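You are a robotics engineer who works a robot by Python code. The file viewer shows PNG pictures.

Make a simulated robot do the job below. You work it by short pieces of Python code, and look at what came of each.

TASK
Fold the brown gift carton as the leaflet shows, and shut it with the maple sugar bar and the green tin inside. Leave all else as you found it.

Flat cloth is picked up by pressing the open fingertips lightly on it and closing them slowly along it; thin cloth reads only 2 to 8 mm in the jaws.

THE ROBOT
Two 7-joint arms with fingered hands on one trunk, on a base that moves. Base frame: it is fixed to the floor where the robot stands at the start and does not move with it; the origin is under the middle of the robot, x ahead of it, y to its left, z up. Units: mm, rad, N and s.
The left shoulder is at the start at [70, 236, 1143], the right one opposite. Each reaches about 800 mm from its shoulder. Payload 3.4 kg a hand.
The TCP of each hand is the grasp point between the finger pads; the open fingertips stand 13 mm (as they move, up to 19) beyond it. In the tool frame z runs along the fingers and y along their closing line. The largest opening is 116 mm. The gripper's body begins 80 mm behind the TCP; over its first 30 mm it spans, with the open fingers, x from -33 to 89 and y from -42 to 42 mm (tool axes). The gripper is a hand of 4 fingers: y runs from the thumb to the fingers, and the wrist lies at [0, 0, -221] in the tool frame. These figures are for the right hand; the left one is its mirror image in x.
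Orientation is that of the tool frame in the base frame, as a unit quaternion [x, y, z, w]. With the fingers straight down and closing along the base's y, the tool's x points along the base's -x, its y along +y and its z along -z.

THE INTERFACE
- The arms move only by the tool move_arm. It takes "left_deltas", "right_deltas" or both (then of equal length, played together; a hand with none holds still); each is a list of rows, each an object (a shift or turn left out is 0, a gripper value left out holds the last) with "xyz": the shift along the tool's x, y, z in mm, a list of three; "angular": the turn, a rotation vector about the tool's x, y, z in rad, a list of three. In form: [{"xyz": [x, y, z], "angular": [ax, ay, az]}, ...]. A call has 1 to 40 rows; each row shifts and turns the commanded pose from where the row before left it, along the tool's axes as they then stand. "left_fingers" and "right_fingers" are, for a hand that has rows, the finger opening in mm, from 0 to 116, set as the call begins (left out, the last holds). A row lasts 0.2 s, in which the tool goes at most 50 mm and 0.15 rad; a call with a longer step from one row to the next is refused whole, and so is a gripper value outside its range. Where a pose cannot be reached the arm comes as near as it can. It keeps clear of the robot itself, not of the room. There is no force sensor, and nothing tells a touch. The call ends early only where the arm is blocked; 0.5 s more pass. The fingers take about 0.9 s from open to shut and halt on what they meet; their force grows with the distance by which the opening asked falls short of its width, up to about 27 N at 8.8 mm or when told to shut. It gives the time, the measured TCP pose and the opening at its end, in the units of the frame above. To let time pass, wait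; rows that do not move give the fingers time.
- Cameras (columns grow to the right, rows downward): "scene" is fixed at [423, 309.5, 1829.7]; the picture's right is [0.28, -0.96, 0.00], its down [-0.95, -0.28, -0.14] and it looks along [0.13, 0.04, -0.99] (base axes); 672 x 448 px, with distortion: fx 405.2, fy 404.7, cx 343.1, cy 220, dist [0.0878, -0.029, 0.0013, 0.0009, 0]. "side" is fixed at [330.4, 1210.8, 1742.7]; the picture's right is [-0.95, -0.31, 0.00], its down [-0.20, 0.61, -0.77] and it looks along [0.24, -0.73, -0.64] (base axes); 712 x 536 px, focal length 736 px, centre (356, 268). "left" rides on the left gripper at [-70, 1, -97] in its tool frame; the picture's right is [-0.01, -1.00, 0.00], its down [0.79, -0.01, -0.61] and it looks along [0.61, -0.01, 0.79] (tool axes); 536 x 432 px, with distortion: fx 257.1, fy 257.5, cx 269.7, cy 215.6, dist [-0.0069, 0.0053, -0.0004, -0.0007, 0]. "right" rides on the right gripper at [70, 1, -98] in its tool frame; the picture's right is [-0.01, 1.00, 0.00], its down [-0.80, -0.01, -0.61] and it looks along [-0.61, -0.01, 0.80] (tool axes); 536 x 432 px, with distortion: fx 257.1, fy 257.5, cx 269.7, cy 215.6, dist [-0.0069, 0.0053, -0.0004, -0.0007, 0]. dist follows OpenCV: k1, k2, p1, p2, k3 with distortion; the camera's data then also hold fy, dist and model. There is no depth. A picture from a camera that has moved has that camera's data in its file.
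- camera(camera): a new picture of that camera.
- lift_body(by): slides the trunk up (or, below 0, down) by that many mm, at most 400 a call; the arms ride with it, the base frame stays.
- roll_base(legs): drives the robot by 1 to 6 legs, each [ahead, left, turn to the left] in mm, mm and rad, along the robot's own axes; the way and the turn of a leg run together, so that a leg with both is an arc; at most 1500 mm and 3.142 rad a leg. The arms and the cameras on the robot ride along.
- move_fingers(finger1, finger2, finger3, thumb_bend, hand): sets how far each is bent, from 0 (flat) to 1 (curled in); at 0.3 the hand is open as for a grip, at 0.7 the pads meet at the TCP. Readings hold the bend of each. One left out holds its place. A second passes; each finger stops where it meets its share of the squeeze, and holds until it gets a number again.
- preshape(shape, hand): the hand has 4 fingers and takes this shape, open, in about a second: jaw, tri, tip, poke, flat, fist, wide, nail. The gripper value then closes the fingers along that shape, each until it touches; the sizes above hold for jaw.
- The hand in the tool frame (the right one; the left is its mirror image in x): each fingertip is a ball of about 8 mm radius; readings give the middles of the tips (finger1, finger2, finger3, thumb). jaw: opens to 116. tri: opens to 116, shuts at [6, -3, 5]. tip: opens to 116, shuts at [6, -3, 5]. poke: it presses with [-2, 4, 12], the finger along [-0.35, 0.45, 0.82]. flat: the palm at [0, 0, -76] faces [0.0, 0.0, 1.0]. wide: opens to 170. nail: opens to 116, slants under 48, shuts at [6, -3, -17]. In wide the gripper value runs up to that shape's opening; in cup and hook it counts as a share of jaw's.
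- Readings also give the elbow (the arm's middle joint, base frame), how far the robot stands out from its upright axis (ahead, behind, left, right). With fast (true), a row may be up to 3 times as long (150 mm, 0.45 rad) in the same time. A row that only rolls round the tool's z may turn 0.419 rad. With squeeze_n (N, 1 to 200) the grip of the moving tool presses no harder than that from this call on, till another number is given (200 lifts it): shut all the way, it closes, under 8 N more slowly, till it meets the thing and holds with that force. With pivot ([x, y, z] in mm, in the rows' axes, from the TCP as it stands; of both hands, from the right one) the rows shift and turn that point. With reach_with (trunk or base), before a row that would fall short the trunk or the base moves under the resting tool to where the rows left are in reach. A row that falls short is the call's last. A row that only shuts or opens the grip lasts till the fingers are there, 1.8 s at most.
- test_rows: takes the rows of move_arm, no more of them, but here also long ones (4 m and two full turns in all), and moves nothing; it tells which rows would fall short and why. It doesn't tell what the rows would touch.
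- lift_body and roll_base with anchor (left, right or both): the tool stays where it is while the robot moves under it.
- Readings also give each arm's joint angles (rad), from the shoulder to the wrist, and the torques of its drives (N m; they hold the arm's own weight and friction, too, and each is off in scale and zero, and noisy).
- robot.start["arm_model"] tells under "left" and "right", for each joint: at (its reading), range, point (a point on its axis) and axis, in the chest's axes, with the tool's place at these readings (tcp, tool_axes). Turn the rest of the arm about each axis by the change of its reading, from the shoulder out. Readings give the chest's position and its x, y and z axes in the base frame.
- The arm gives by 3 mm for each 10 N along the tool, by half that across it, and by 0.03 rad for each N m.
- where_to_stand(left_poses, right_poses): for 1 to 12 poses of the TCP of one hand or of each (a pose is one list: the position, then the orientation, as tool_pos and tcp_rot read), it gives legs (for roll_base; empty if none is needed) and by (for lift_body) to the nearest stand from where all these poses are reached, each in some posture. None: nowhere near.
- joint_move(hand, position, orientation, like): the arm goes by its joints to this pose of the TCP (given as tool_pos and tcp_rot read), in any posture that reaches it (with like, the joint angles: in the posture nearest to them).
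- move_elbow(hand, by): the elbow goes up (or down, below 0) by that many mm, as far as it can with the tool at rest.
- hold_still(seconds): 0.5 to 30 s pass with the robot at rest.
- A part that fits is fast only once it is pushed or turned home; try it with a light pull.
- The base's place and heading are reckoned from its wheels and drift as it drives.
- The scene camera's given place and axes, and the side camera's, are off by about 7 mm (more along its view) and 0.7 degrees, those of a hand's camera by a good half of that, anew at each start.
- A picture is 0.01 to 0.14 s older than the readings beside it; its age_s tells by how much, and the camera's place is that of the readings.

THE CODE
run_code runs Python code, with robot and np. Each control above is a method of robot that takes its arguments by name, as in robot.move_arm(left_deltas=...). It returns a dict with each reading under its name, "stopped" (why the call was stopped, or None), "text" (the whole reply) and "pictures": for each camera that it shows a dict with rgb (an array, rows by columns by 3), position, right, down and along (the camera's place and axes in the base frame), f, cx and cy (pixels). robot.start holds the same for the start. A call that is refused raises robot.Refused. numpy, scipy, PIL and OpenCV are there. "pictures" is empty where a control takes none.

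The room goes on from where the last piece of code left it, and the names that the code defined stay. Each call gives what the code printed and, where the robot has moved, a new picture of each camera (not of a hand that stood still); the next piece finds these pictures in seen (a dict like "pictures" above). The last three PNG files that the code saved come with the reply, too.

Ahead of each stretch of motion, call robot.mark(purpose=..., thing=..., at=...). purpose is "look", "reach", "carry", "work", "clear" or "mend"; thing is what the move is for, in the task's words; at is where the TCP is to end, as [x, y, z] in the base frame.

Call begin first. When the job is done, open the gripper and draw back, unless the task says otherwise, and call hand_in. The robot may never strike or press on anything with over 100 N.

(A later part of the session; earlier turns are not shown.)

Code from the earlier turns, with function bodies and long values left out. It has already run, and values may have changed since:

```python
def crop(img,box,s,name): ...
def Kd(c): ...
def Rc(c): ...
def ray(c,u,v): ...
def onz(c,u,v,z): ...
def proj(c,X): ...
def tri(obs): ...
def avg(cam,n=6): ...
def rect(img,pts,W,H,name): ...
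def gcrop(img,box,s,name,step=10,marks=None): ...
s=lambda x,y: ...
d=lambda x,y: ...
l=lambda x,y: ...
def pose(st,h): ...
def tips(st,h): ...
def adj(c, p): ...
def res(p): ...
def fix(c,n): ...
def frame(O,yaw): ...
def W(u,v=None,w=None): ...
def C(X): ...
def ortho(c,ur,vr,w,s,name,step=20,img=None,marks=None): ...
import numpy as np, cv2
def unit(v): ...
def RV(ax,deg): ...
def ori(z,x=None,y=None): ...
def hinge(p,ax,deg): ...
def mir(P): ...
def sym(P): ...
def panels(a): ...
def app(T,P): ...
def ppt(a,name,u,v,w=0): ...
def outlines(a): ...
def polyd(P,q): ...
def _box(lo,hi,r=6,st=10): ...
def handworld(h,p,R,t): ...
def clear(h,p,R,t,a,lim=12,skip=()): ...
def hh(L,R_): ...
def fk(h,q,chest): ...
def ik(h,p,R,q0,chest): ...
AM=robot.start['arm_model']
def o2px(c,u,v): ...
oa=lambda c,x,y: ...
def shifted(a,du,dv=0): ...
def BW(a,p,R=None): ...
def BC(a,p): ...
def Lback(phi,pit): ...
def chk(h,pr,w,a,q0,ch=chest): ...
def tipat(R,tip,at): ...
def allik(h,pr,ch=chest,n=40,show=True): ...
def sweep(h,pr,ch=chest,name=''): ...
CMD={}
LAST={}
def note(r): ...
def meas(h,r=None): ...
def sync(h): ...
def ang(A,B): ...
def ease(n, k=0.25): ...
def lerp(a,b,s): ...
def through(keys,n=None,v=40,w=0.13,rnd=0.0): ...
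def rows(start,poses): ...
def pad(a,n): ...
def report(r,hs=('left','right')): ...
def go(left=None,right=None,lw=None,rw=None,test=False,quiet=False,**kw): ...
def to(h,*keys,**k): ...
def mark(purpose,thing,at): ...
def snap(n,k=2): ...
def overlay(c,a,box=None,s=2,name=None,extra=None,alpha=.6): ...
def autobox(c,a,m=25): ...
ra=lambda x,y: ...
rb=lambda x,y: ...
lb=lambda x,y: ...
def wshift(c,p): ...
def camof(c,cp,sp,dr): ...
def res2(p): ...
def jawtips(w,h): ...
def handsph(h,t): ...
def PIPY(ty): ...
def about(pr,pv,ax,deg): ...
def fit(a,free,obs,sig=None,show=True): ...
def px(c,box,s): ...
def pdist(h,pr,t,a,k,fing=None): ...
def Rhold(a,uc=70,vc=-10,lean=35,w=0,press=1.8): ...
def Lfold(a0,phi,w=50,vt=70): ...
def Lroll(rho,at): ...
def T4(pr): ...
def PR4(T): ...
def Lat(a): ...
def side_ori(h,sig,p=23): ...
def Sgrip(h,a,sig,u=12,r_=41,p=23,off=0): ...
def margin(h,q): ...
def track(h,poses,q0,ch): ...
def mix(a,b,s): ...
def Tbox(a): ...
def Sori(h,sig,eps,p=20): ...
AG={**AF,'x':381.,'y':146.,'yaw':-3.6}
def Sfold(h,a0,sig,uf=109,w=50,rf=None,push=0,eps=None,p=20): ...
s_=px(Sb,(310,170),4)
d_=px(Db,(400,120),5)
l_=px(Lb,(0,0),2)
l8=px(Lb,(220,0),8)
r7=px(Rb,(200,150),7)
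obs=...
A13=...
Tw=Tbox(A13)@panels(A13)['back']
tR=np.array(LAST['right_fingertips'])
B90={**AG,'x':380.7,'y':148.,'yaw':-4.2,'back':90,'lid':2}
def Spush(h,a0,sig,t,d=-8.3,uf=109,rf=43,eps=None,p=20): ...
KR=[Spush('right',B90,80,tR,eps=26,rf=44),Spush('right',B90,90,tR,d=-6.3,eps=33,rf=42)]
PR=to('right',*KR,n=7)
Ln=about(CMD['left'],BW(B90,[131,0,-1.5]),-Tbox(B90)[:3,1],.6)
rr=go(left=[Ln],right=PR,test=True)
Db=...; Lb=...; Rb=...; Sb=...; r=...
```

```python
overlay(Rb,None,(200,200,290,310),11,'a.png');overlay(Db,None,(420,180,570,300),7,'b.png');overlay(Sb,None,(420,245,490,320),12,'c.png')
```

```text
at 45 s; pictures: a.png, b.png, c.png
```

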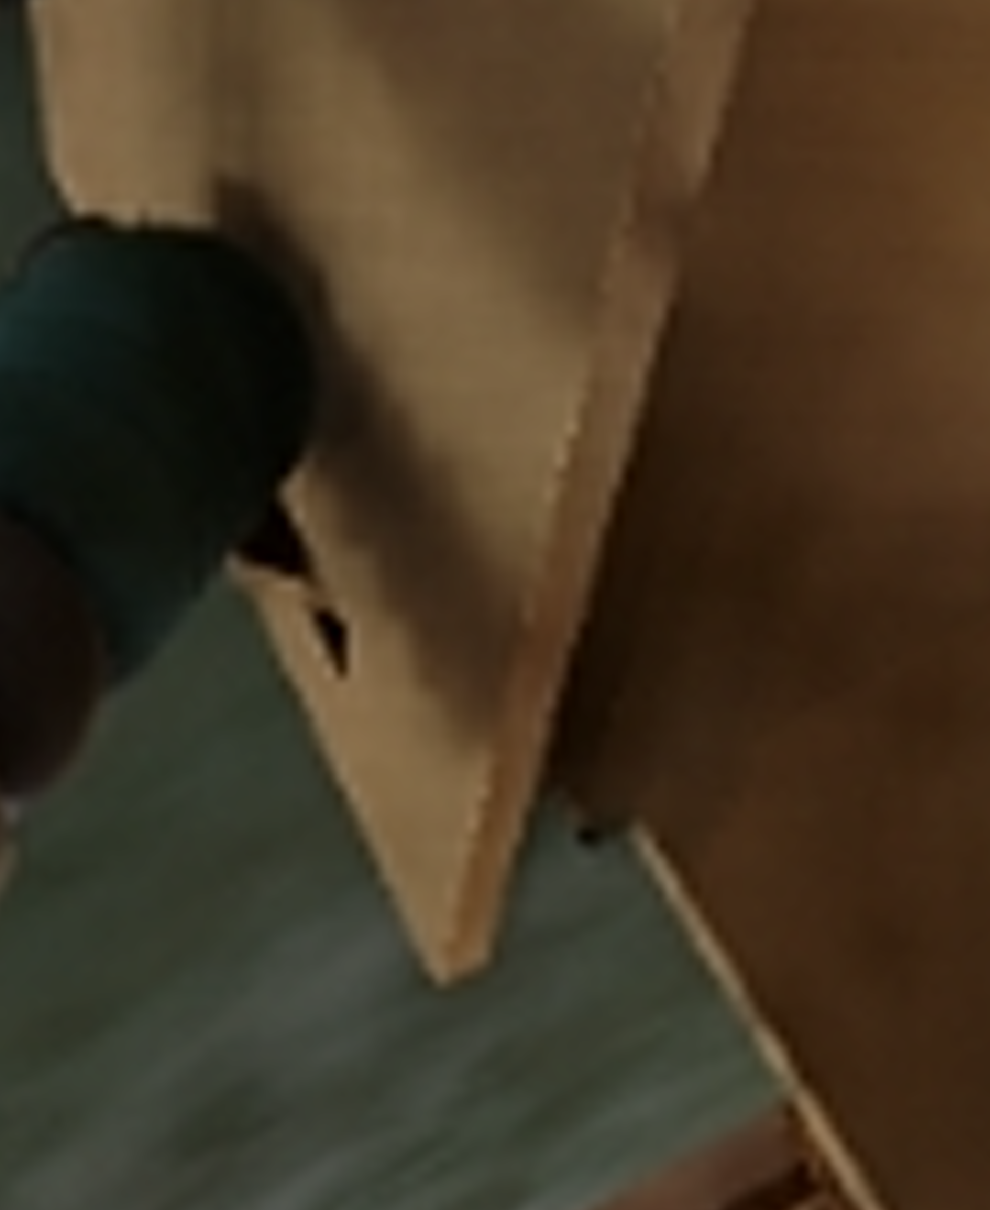

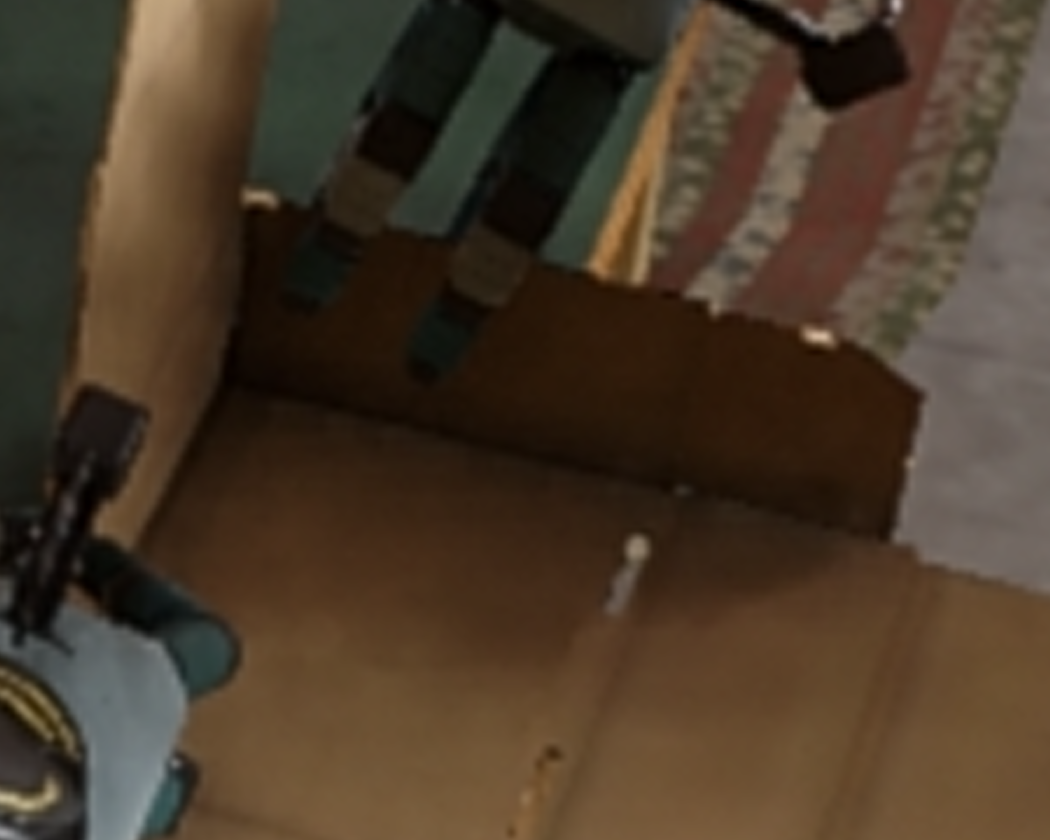

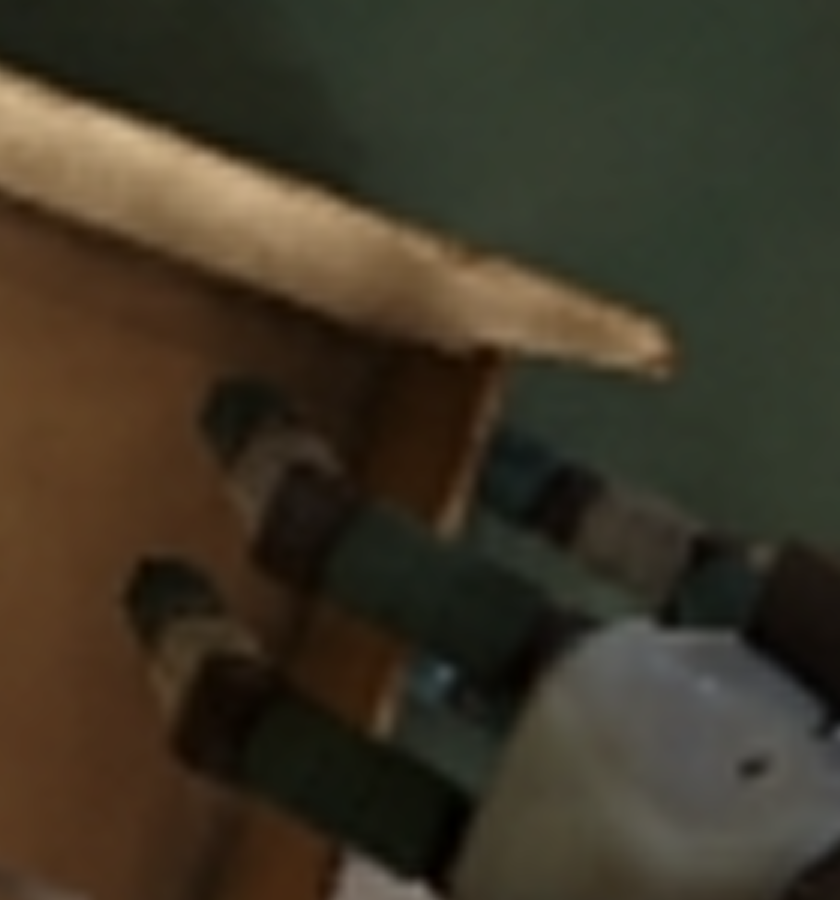

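```python
vv=Tbox(B90)[:3,1];uu=Tbox(B90)[:3,0]
Rhome=(CMD['right'][0]+vv*4.5,CMD['right'][1])
mark('work','brown gift carton, right side wall',Rhome[0])
r=go(right=to('right',Rhome,n=2))
Rb=snap('right');overlay(Rb,None,(200,200,290,310),9,'a.png')
```

```text
t 46.1 stopped None
left [512.7 204.  890.7] err (array([-0.29,  2.92, -0.5 ]), array([ 0.32,  0.08, -0.16])) w 12.5 q [0.607, 0.787, -0.799, 1.688, 1.977, -1.009, 0.129] tq [10.37, 0.9, 4.21, 6.31, 1.06, -0.13, 0.06] 
   tips [[-19.3, 11.4, 1.6], [18.9, 4.9, 0.8], [19.0, -7.9, 1.0], [-19.1, -2.9, -1.6]] bend [0.7, 0.72, 0.71, 0.83] elbow [244.1, 562.9, 985.7]
right [457.7  75.6 917.4] err (array([-2.78, -2.33,  1.27]), array([-0.24, -0.09, -0.28])) w 42.9 q [1.838, 1.038, -2.04, 2.332, -1.897, 0.681, 2.962] tq [9.61, -3.07, 9.22, 0.89, -0.31, -2.5, 0.09] 
   tips [[20.0, 26.8, 4.4], [-18.6, 25.5, 4.5], [-19.5, -32.5, 5.1], [19.1, -31.0, 4.8]] bend [0.58, 0.57, 0.53, 0.55] elbow [268.3, -311.2, 1173.5]
at 46 s; pictures: scene, right, side, a.png
```

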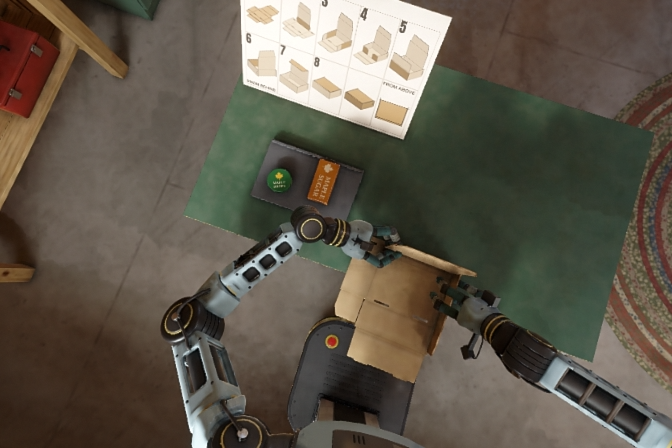

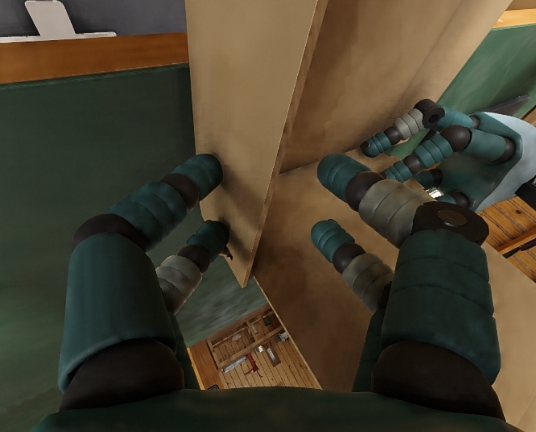

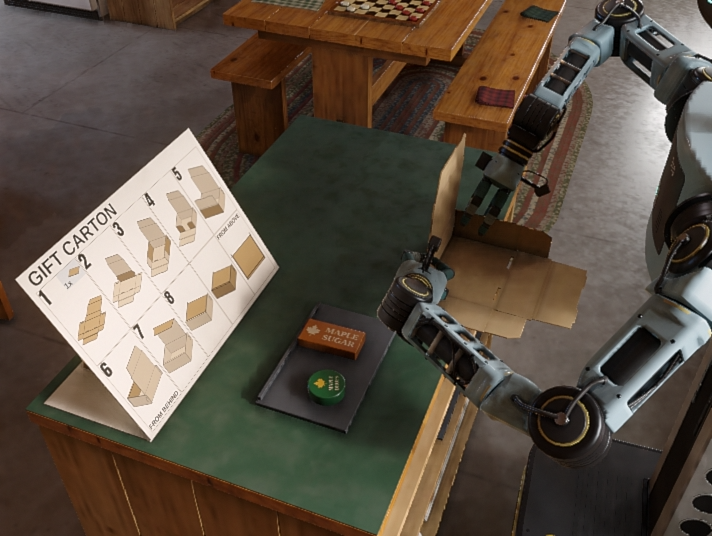

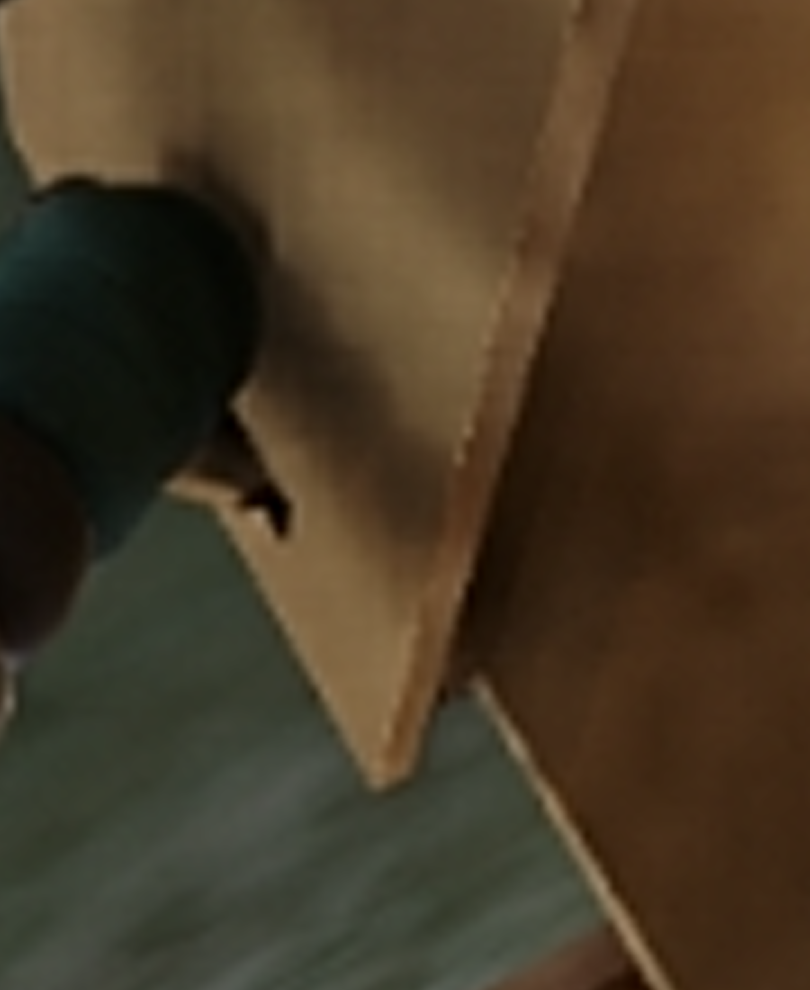

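```python
Roff=(CMD['right'][0]-vv*11,CMD['right'][1])
mark('clear','brown gift carton, right side wall',Roff[0])
r=go(right=to('right',Roff,n=3))
Rb=snap('right');overlay(Rb,None,(190,140,330,310),6,'a.png')
```

```text
t 47.1 stopped None
left [513.5 201.5 891.5] err (array([0.51, 0.42, 0.3 ]), array([ 0.08,  0.21, -0.16])) w 12.6 q [0.607, 0.785, -0.799, 1.689, 1.977, -1.007, 0.129] tq [9.81, 1.53, 4.91, 4.78, 0.74, 0.04, 0.0] 
   tips [[-19.3, 11.4, 1.6], [18.5, 4.7, -0.5], [19.0, -7.9, 1.0], [-19.1, -2.9, -1.6]] bend [0.7, 0.73, 0.71, 0.83] elbow [244.1, 562.9, 985.7]
right [459.5  65.7 918.1] err (array([-0.18, -1.26,  1.97]), array([-0.15, -0.12, -0.15])) w 41.2 q [1.841, 1.079, -2.044, 2.335, -1.868, 0.677, 2.906] tq [9.2, -1.49, 8.17, 0.84, -0.11, -1.59, 0.03] 
   tips [[20.0, 26.8, 4.4], [-18.6, 25.5, 4.5], [-19.5, -32.5, 5.1], [18.7, -29.0, 5.4]] bend [0.58, 0.57, 0.53, 0.56] elbow [258.2, -314.1, 1170.9]
at 47 s; pictures: scene, right, side, a.png
```

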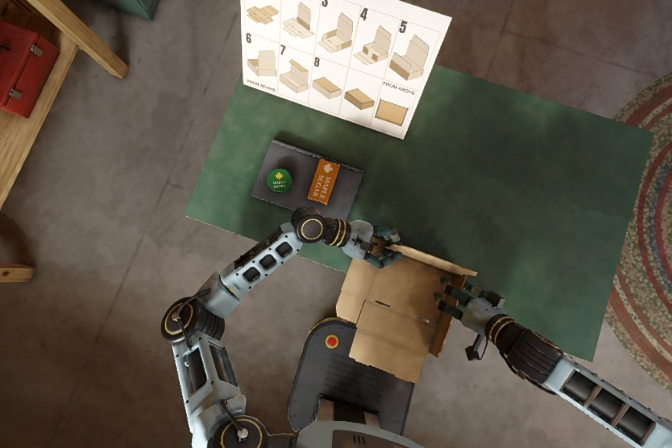

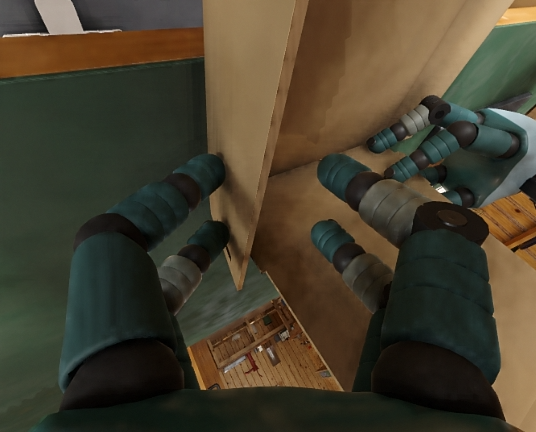

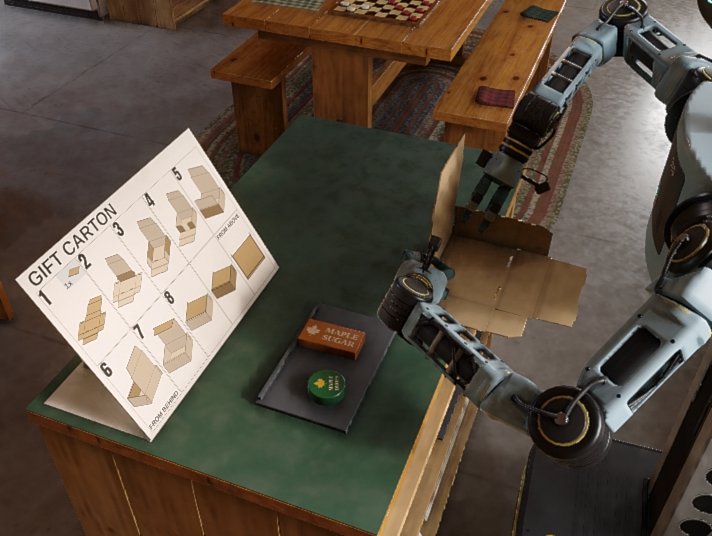

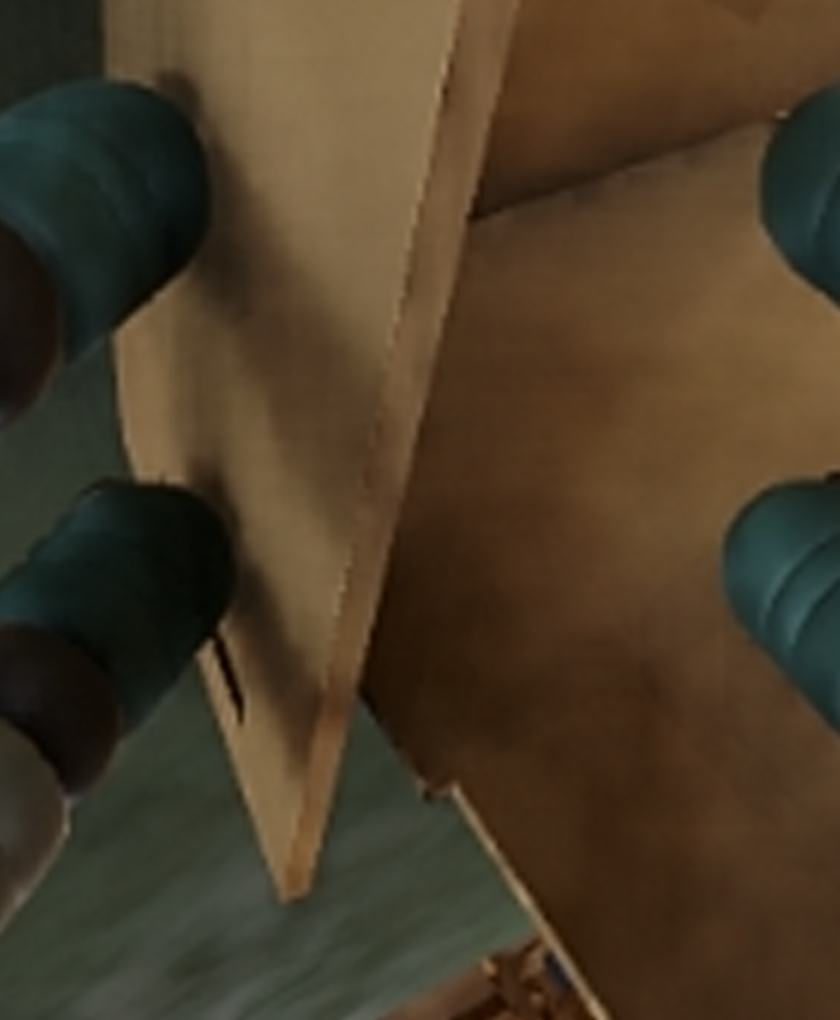

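```python
Rhome2=(Rhome[0]+vv*5,Rhome[1])
mark('work','brown gift carton, right side wall',Rhome2[0])
r=go(right=to('right',Rhome2,n=4))
Rb=snap('right');overlay(Rb,None,(200,200,290,310),8,'a.png')
r=note(robot.hold_still(seconds=3));report(r)
Rb=snap('right');overlay(Rb,None,(200,200,290,310),8,'b.png')
```

```text
t 48.4 stopped None
left [514.5 205.7 891.4] err (array([1.51, 4.62, 0.2 ]), array([0.24, 0.11, 0.02])) w 12.9 q [0.607, 0.789, -0.798, 1.686, 1.979, -1.011, 0.127] tq [10.26, -1.15, 3.42, 7.72, 1.58, -0.27, 0.07] 
   tips [[-19.3, 11.4, 1.6], [18.5, 4.7, -0.5], [19.0, -7.9, 1.0], [-18.8, -2.2, -1.0]] bend [0.7, 0.72, 0.71, 0.83] elbow [244.6, 565.8, 987.9]
right [458.5  80.3 916.4] err (array([-2.35, -2.61,  0.27]), array([-0.6 ,  0.14, -0.27])) w 45.6 q [1.826, 1.021, -2.021, 2.327, -1.902, 0.693, 2.979] tq [10.01, -4.18, 10.53, 1.54, -0.36, -3.72, 0.04] 
   tips [[20.0, 26.8, 4.4], [-18.6, 25.5, 4.5], [-19.2, -33.9, 5.5], [18.8, -33.6, 4.7]] bend [0.58, 0.57, 0.52, 0.54] elbow [273.5, -306.8, 1174.1]
t 51.4 stopped None
left [514.5 205.7 891.5] err (array([1.51, 4.62, 0.3 ]), array([ 0.36,  0.13, -0.08])) w 13.1 q [0.607, 0.791, -0.798, 1.688, 1.979, -1.011, 0.129] tq [9.72, -1.55, 3.38, 7.77, 1.53, -0.26, 0.06] 
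   tips [[-19.3, 11.4, 1.6], [18.5, 4.7, -0.5], [19.0, -7.9, 1.0], [-17.5, -3.9, -1.3]] bend [0.7, 0.72, 0.71, 0.83] elbow [244.6, 565.8, 987.9]
right [458.4  80.4 916.3] err (array([-2.45, -2.51,  0.17]), array([-0.6 ,  0.14, -0.27])) w 45.6 q [1.824, 1.019, -2.021, 2.325, -1.904, 0.693, 2.981] tq [10.54, -3.71, 10.25, 1.35, -0.35, -3.78, 0.03] 
   tips [[20.0, 26.8, 4.4], [-18.6, 25.5, 4.5], [-19.2, -33.9, 5.5], [18.8, -33.6, 4.7]] bend [0.58, 0.57, 0.52, 0.54] elbow [273.6, -306.2, 1173.7]
at 51 s; pictures: scene, right, side, a.png, b.png
```

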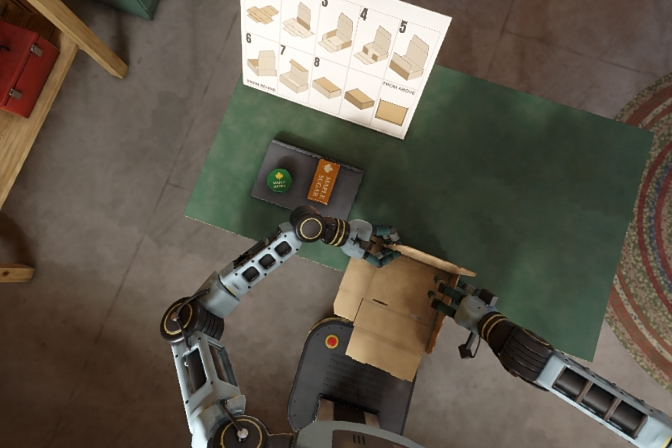

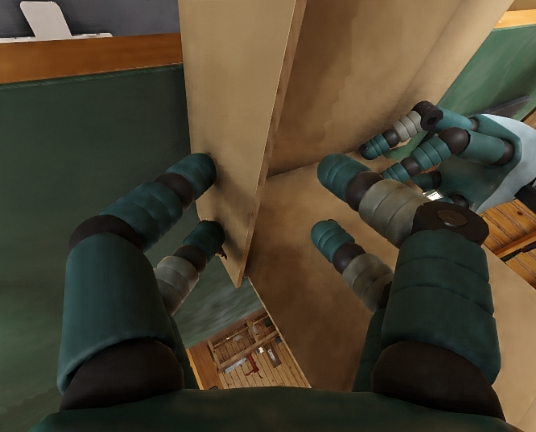

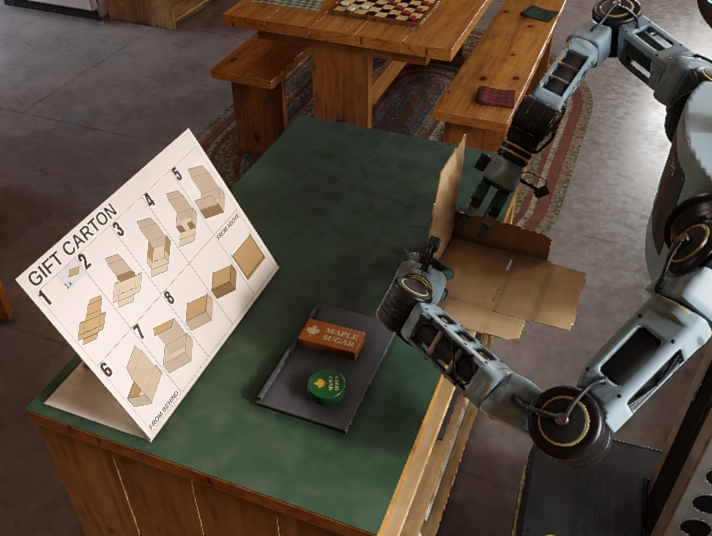

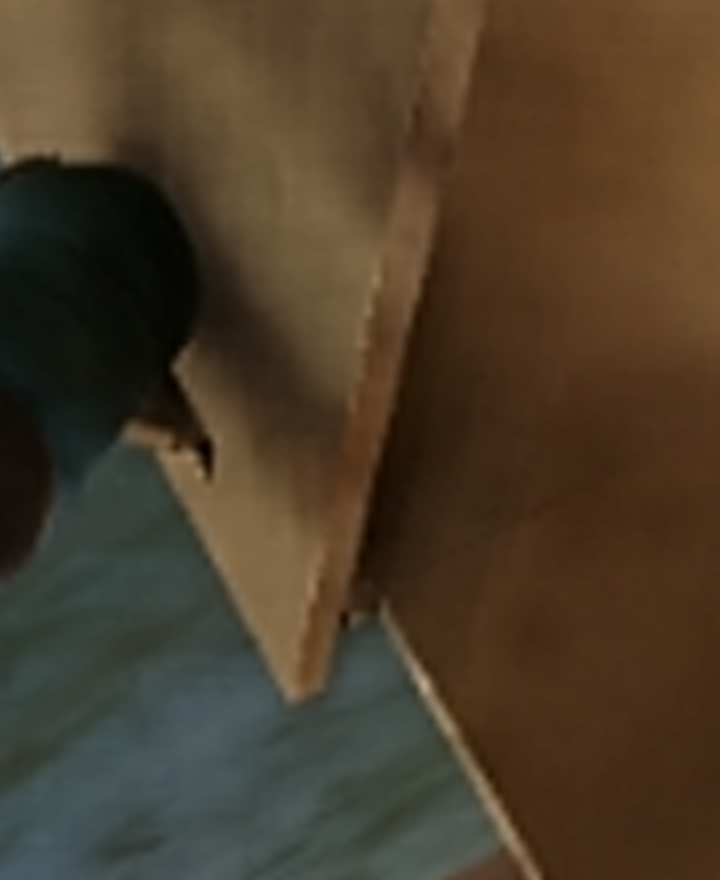

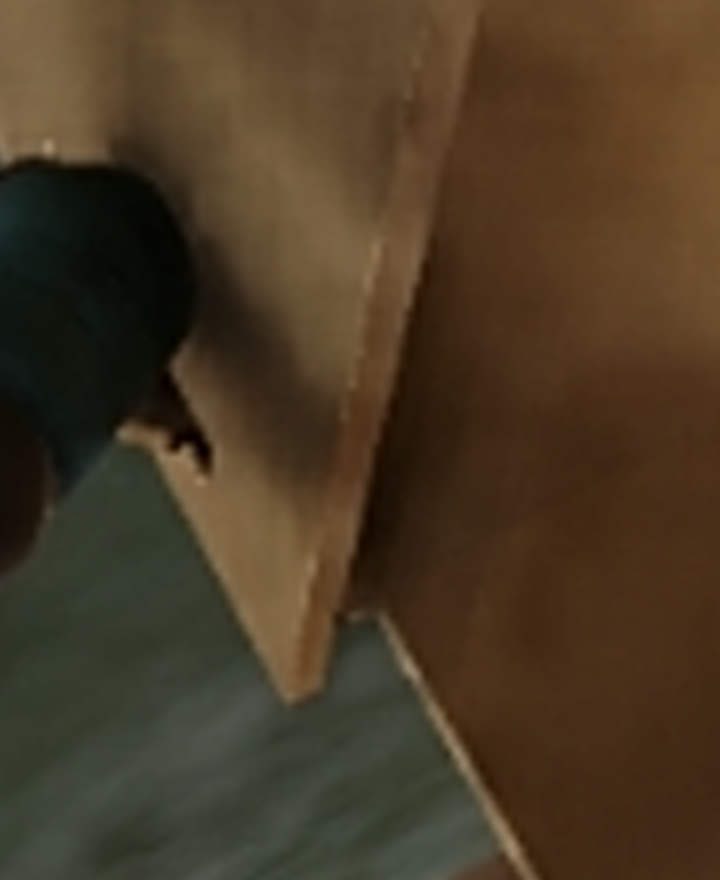

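```python
Roff=(Rhome[0]-vv*9,Rhome[1])
mark('clear','brown gift carton, right side wall',Roff[0])
r=go(right=to('right',Roff,n=4))
Rb=snap('right');overlay(Rb,None,(190,140,330,310),6,'a.png')
```

```text
t 52.8 stopped None
left [513.6 202.3 890.8] err (array([ 0.61,  1.22, -0.4 ]), array([-0.01,  0.23,  0.02])) w 12.5 q [0.607, 0.785, -0.799, 1.688, 1.979, -1.007, 0.131] tq [9.84, 1.54, 5.01, 4.78, 0.64, 0.03, -0.01] 
   tips [[-18.9, 9.6, 0.8], [18.5, 4.7, -0.5], [19.0, -7.9, 1.0], [-18.7, -3.4, -0.4]] bend [0.7, 0.73, 0.71, 0.82] elbow [244.4, 562.5, 982.7]
right [458.6  68.3 917.5] err (array([-1.22, -0.65,  1.37]), array([ 0. ,  0. , -0.2])) w 41.3 q [1.824, 1.073, -2.028, 2.335, -1.876, 0.682, 2.915] tq [10.32, -1.34, 8.33, 0.92, -0.13, -1.41, 0.01] 
   tips [[20.0, 26.8, 4.4], [-18.6, 25.5, 4.5], [-19.5, -31.8, 4.8], [19.4, -29.7, 5.2]] bend [0.58, 0.57, 0.53, 0.56] elbow [262.7, -317.6, 1172.0]
at 53 s; pictures: scene, right, left, side, a.png
```

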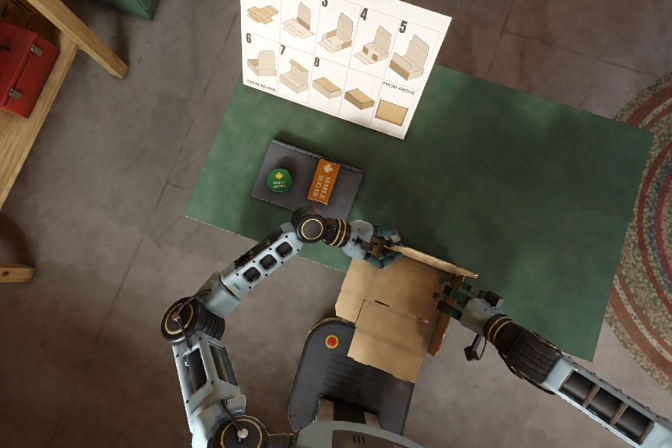

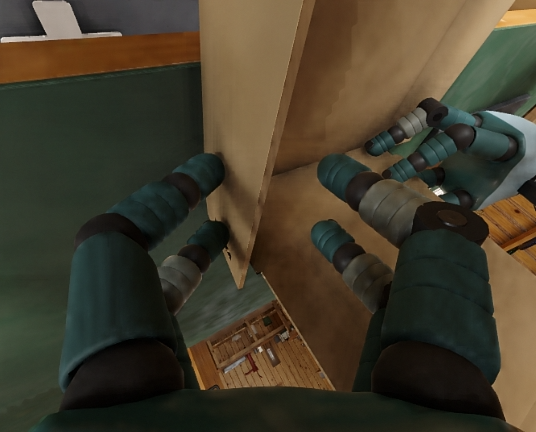

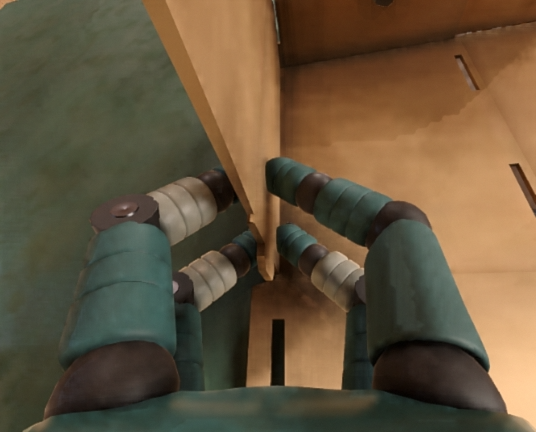

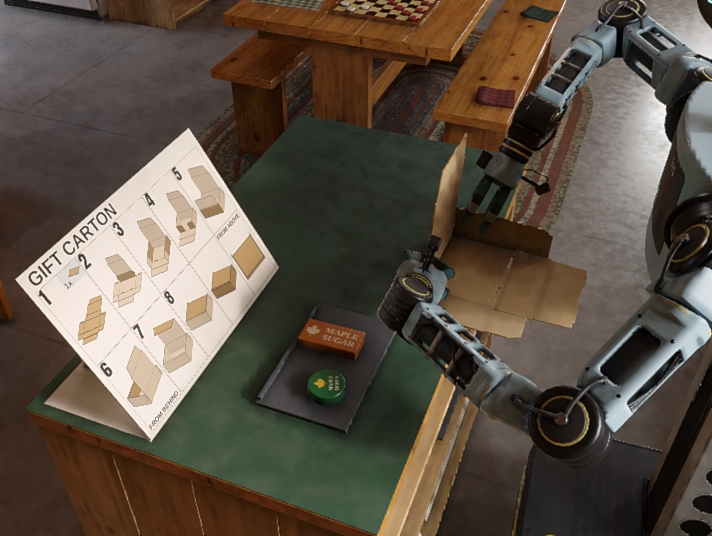

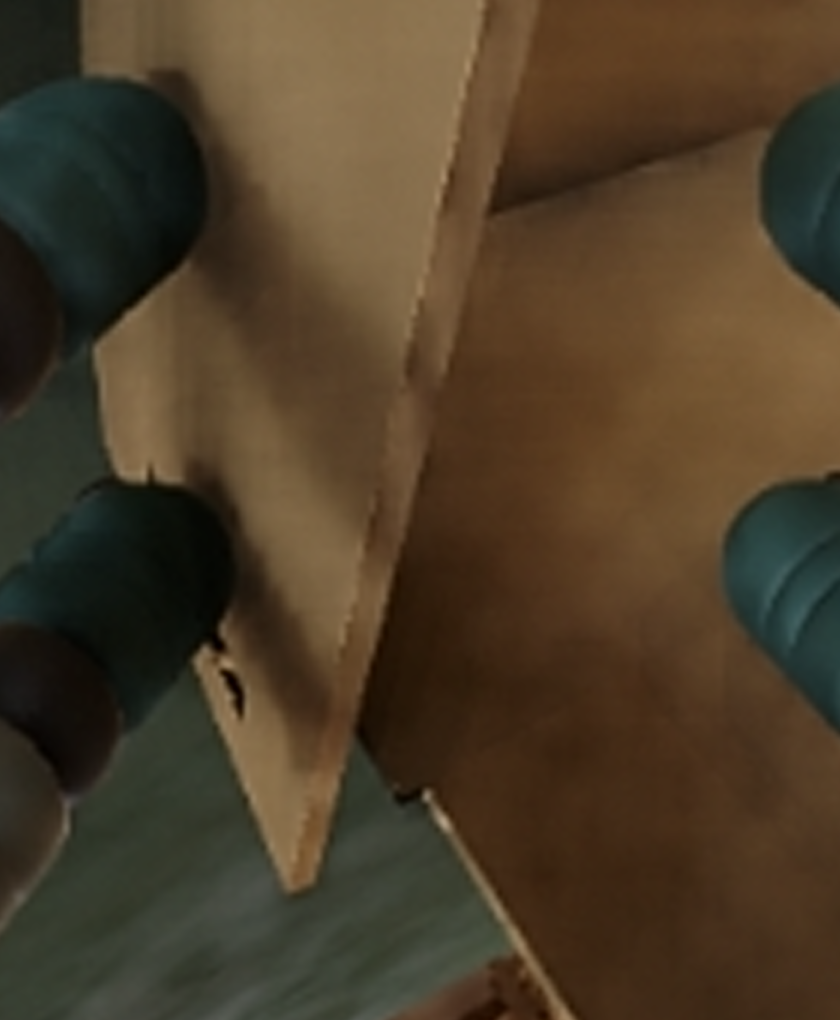

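```python
def axes(h,q):
    m=AM[h];T=np.eye(4);A=[];P=[]
    for i in range(7):
        A.append(T[:3,:3]@np.array(m['axis'][i]));P.append(app(T,m['point'][i]));T=T@hinge(m['point'][i],m['axis'][i],np.degrees(q[i]-m['at'][i]))
    return np.array(A),np.array(P),app(T,m['tcp']),T[:3,:3]@np.array(m['tool_axes']).T
def gcoef(h,q):
    A,P,p,R=axes(h,q);return A[4:]@np.cross(R[:,2],[0,0,1.])
D=[('left',[1.131,0.843,-0.906,1.253,2.232,-1.473,1.859],[0.77,0.13,0.07]),('left',[0.976,0.773,-0.93,1.241,2.26,-1.335,1.716],[0.8,-0.04,0.05]),('left',[1.112,0.41,-0.97,0.661,2.18,-1.445,1.513],[0.85,-0.22,0.02]),
('right',[2.065,1.564,-2.58,2.152,-0.346,0.464,1.41],[0.21,0.22,0.06]),('right',[2.328,0.108,-2.203,1.972,-0.916,0.918,3.007],[0,-0.04,0]),
('right',[1.967,1.114,-2.203,2.36,-1.909,0.574,3.005],[-0.22,-2.08,0.03]),('right',[1.841,1.079,-2.044,2.335,-1.868,0.677,2.906],[-0.11,-1.59,0.03]),('right',[1.824,1.073,-2.028,2.335,-1.876,0.682,2.915],[-0.13,-1.41,0.01]),
('left',[0.607,0.785,-0.799,1.688,1.979,-1.007,0.131],[0.64,0.03,-0.01])]
with np.printoptions(precision=2):
    for h,q,t in D: print(h,gcoef(h,q),t)
    A,P,p,R=axes('right',D[-2][1]);print([np.cross(A[i],(p-P[i])/1000) for i in (3,4,5)])
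```

```text
left [ 0.84  0.25 -0.  ] [0.77, 0.13, 0.07]
left [ 0.88  0.14 -0.  ] [0.8, -0.04, 0.05]
left [ 0.91 -0.05  0.  ] [0.85, -0.22, 0.02]
right [ 0.41  0.15 -0.  ] [0.21, 0.22, 0.06]
right [-0. -0.  0.] [0, -0.04, 0]
right [-0.14 -0.6   0.  ] [-0.22, -2.08, 0.03]
right [-0.14 -0.58  0.  ] [-0.11, -1.59, 0.03]
right [-0.14 -0.58 -0.  ] [-0.13, -1.41, 0.01]
left [ 0.72  0.32 -0.  ] [0.64, 0.03, -0.01]
[array([-0.42,  0.23,  0.02]), array([-0.13,  0.04, -0.03]), array([-0.02, -0.18, -0.13])]
at 53 s; pictures: none, as the robot has not moved
```

```python
mark('work','brown gift carton, right side wall',CMD['right'][0])
for s_ in (3,5):
    r=note(robot.hold_still(seconds=s_));print(r['t'],r['right_joint torques'],r['left_joint torques'],r['right_fingertips'][2:],r['left_fingertips'])
Rb=snap('right');overlay(Rb,None,(190,140,330,310),6,'a.png')
```

```text
55.8 [9.86, -1.97, 7.92, 1.09, -0.17, -1.51, 0.04] [10.32, 2.06, 4.82, 4.95, 0.6, 0.0, 0.02] [[-19.5, -31.8, 4.8], [19.4, -29.7, 5.2]] [[-18.9, 9.6, 0.8], [18.5, 4.7, -0.5], [19.0, -7.9, 1.0], [-18.7, -3.4, -0.4]]
60.8 [9.88, -1.94, 8.13, 1.1, -0.18, -1.5, 0.04] [10.2, 1.93, 4.87, 5.16, 0.67, 0.04, 0.05] [[-19.5, -31.8, 4.8], [19.4, -29.7, 5.2]] [[-18.9, 9.6, 0.8], [18.5, 4.7, -0.5], [19.0, -7.9, 1.0], [-18.7, -3.4, -0.4]]
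at 61 s; pictures: scene, side, a.png
```

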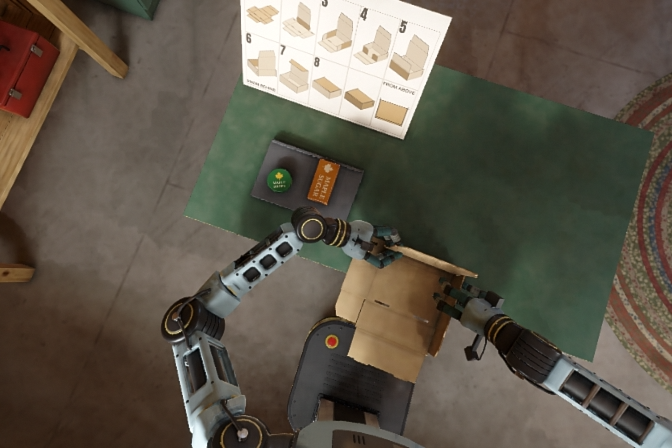

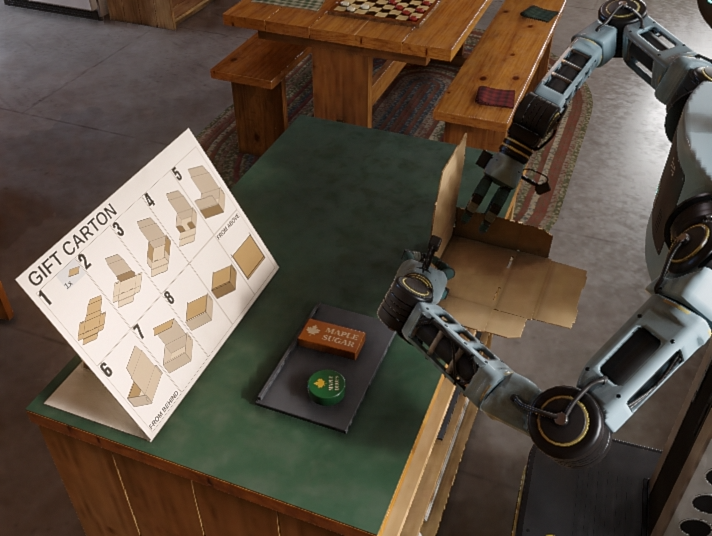

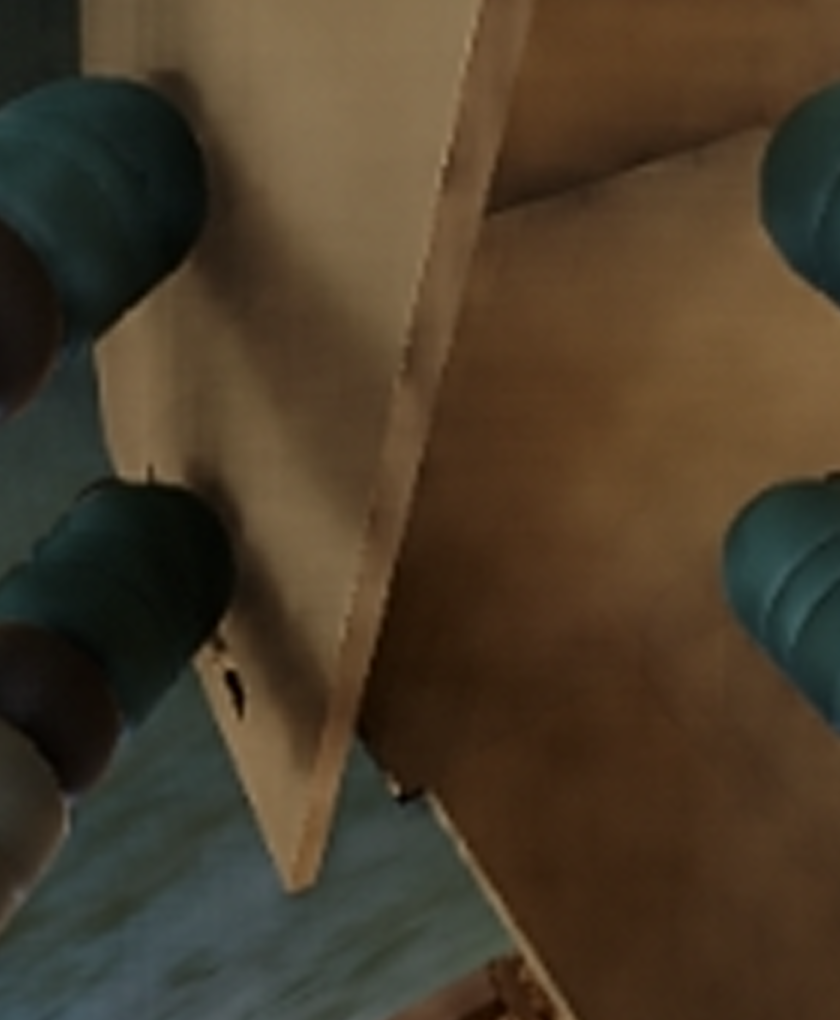

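```python
Lup=CMD['left']
Lrel=about(Lup,BW(B90,[131,0,-1.5]),-vv,-6)
Rh3=(Rhome[0]+vv*1,Rhome[1])
PR=to('right',Rh3,n=3);PL=[Lup]*3+to('left',Lrel,n=3)
mark('work','brown gift carton, right side wall',Rh3[0])
r=go(left=PL,right=PR)
Rb=snap('right');overlay(Rb,None,(190,140,330,310),5,'b.png')
Roff=(Rhome[0]-vv*12,Rhome[1])
mark('clear','brown gift carton, right side wall',Roff[0])
r=go(right=to('right',Roff,n=4))
Rb=snap('right');overlay(Rb,None,(190,140,330,310),5,'a.png')
```

```text
t 62.3 stopped None
left [516.9 203.5 890.6] err (array([ 0.8 ,  2.64, -0.74]), array([ 0.01, -0.39, -0.31])) w 12.5 q [0.649, 0.757, -0.815, 1.628, 1.997, -1.068, 0.197] tq [11.14, -0.93, 4.17, 6.54, 1.53, -0.04, 0.24] 
   tips [[-18.9, 9.6, 0.8], [18.5, 4.7, -0.5], [19.0, -7.9, 1.0], [-18.7, -3.4, -0.4]] bend [0.7, 0.72, 0.71, 0.82] elbow [257.0, 559.7, 987.3]
right [458.9  76.6 916.6] err (array([-1.66, -2.33,  0.47]), array([-0.23,  0.27, -0.29])) w 43.3 q [1.815, 1.038, -2.014, 2.328, -1.897, 0.693, 2.958] tq [10.13, -2.5, 8.49, 1.65, -0.06, -2.53, 0.04] 
   tips [[20.0, 26.8, 4.4], [-18.6, 25.5, 4.5], [-19.6, -33.2, 5.5], [18.5, -31.2, 5.4]] bend [0.58, 0.57, 0.53, 0.55] elbow [268.3, -311.0, 1171.6]
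t 63.6 stopped None
left [516.2 200.3 890.8] err (array([ 0.1 , -0.56, -0.54]), array([ 0.01, -0.17, -0.26])) w 12.2 q [0.653, 0.756, -0.819, 1.635, 1.995, -1.065, 0.209] tq [10.91, 2.76, 5.7, 4.89, 0.74, 0.23, 0.12] 
   tips [[-18.9, 9.6, 0.8], [18.5, 4.7, -0.5], [19.0, -7.9, 1.0], [-18.7, -3.4, -0.4]] bend [0.7, 0.73, 0.71, 0.82] elbow [254.5, 556.8, 983.6]
right [459.2  63.7 917.1] err (array([-0.4 , -2.26,  0.97]), array([ 0. ,  0. , -0.2])) w 51.0 q [1.857, 1.084, -2.059, 2.339, -1.857, 0.67, 2.899] tq [9.42, -1.06, 6.9, 0.58, -0.09, -0.78, 0.05] 
   tips [[19.7, 31.7, 3.6], [-18.7, 33.3, 4.0], [-18.9, -33.9, 5.9], [18.4, -34.2, 4.7]] bend [0.53, 0.53, 0.52, 0.52] elbow [258.4, -317.1, 1171.0]
at 64 s; pictures: scene, right, left, side, b.png, a.png
```

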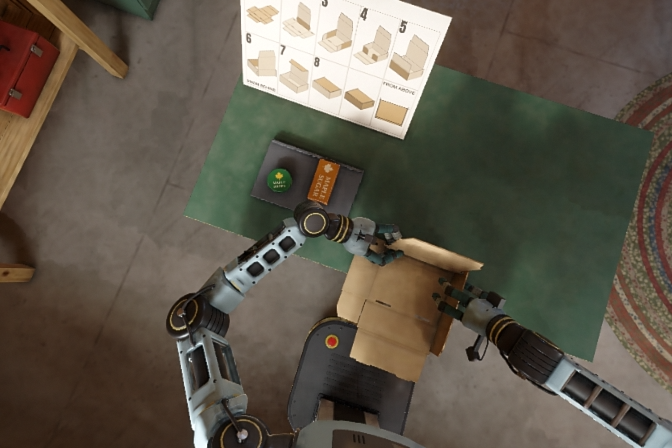

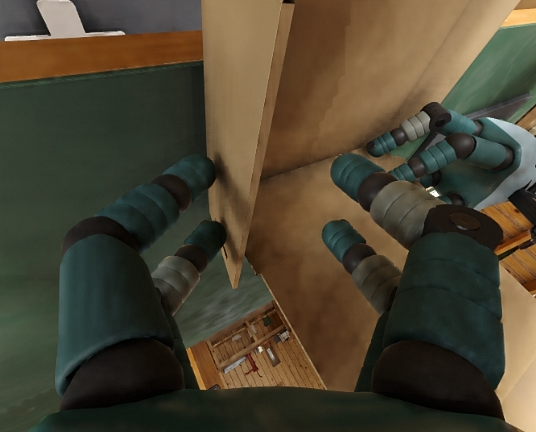

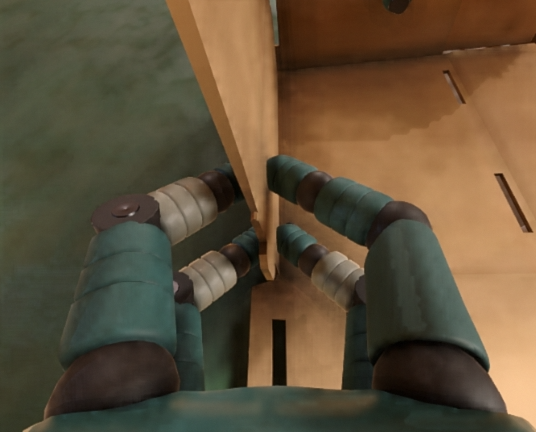

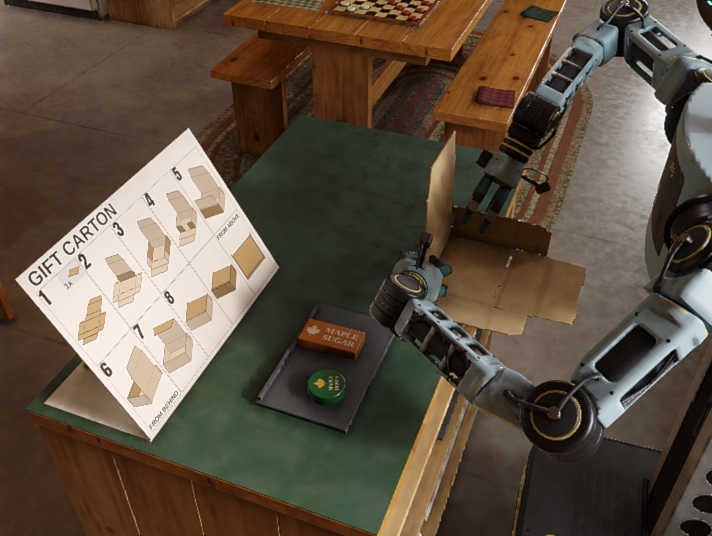

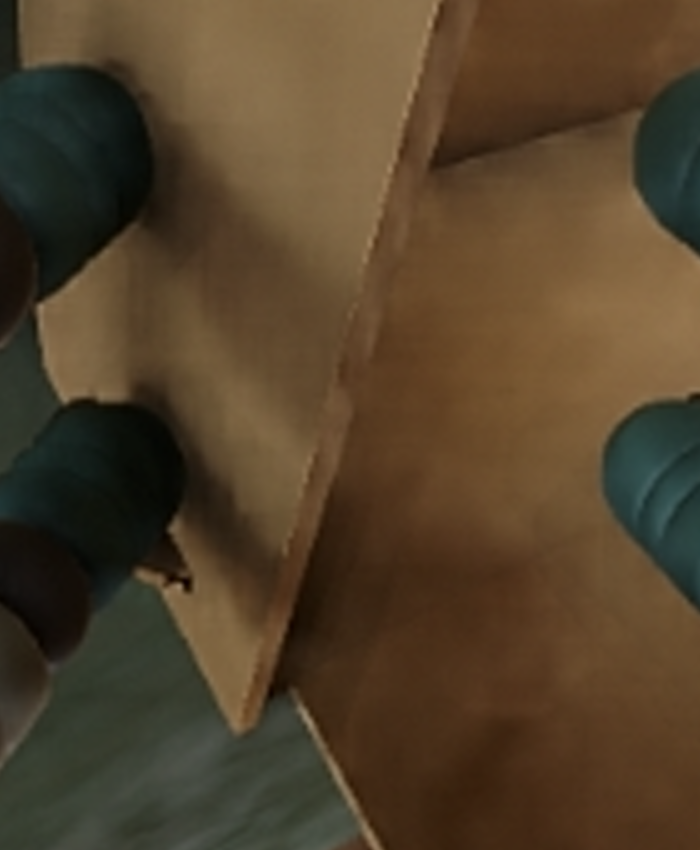

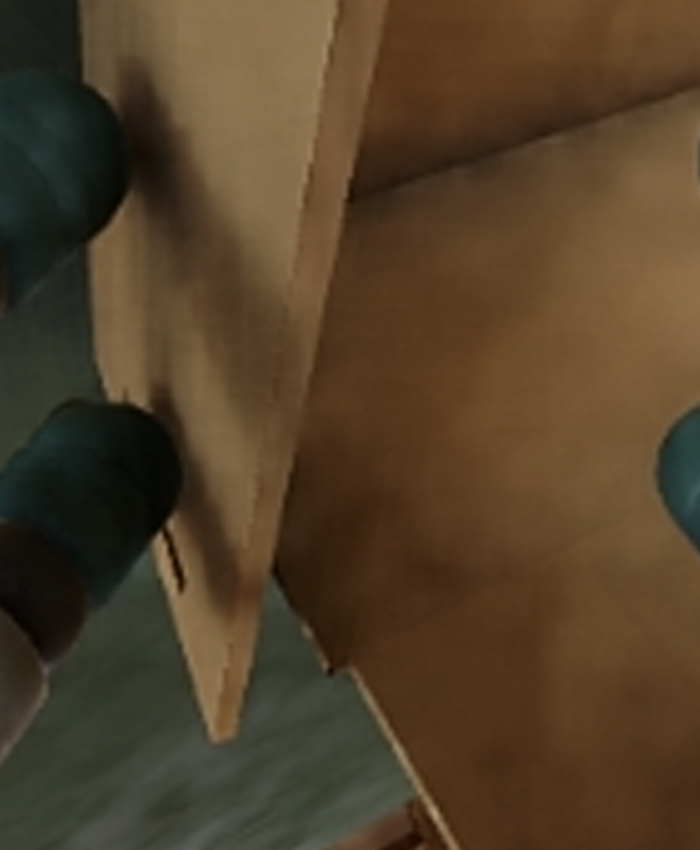

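```python
Roff=(Rhome[0]-vv*22,Rhome[1])
mark('clear','brown gift carton, right side wall',Roff[0])
r=go(right=to('right',Roff,n=3))
Rb=snap('right');Lb=snap('left');Db=snap('side');Sb=snap('scene')
overlay(Rb,None,(190,140,330,310),6,'a.png');overlay(Lb,None,(200,0,400,150),5,'c.png');overlay(Db,None,(400,120,600,350),4,'b.png')
```

```text
t 64.8 stopped None
left [516.3 200.6 891.1] err (array([ 0.2 , -0.26, -0.24]), array([-0.11, -0.1 , -0.02])) w 12.2 q [0.651, 0.756, -0.817, 1.634, 1.997, -1.066, 0.209] tq [10.59, 2.04, 5.09, 4.44, 0.54, -0.03, 0.01] 
   tips [[-18.9, 9.6, 0.8], [18.5, 4.7, -0.5], [19.0, -7.9, 1.0], [-18.7, -3.4, -0.4]] bend [0.7, 0.73, 0.71, 0.82] elbow [255.6, 560.7, 986.6]
right [457.9  54.8 918.4] err (array([-0.97, -1.19,  2.27]), array([ 0. ,  0. , -0.2])) w 51.0 q [1.864, 1.127, -2.063, 2.347, -1.827, 0.675, 2.845] tq [9.68, -2.3, 7.69, 0.63, -0.11, -0.93, -0.01] 
   tips [[18.9, 33.4, 3.8], [-18.7, 33.3, 4.0], [-18.9, -33.9, 5.9], [18.5, -32.9, 4.2]] bend [0.53, 0.53, 0.52, 0.52] elbow [250.8, -322.3, 1170.8]
at 65 s; pictures: scene, right, side, a.png, c.png, b.png
```

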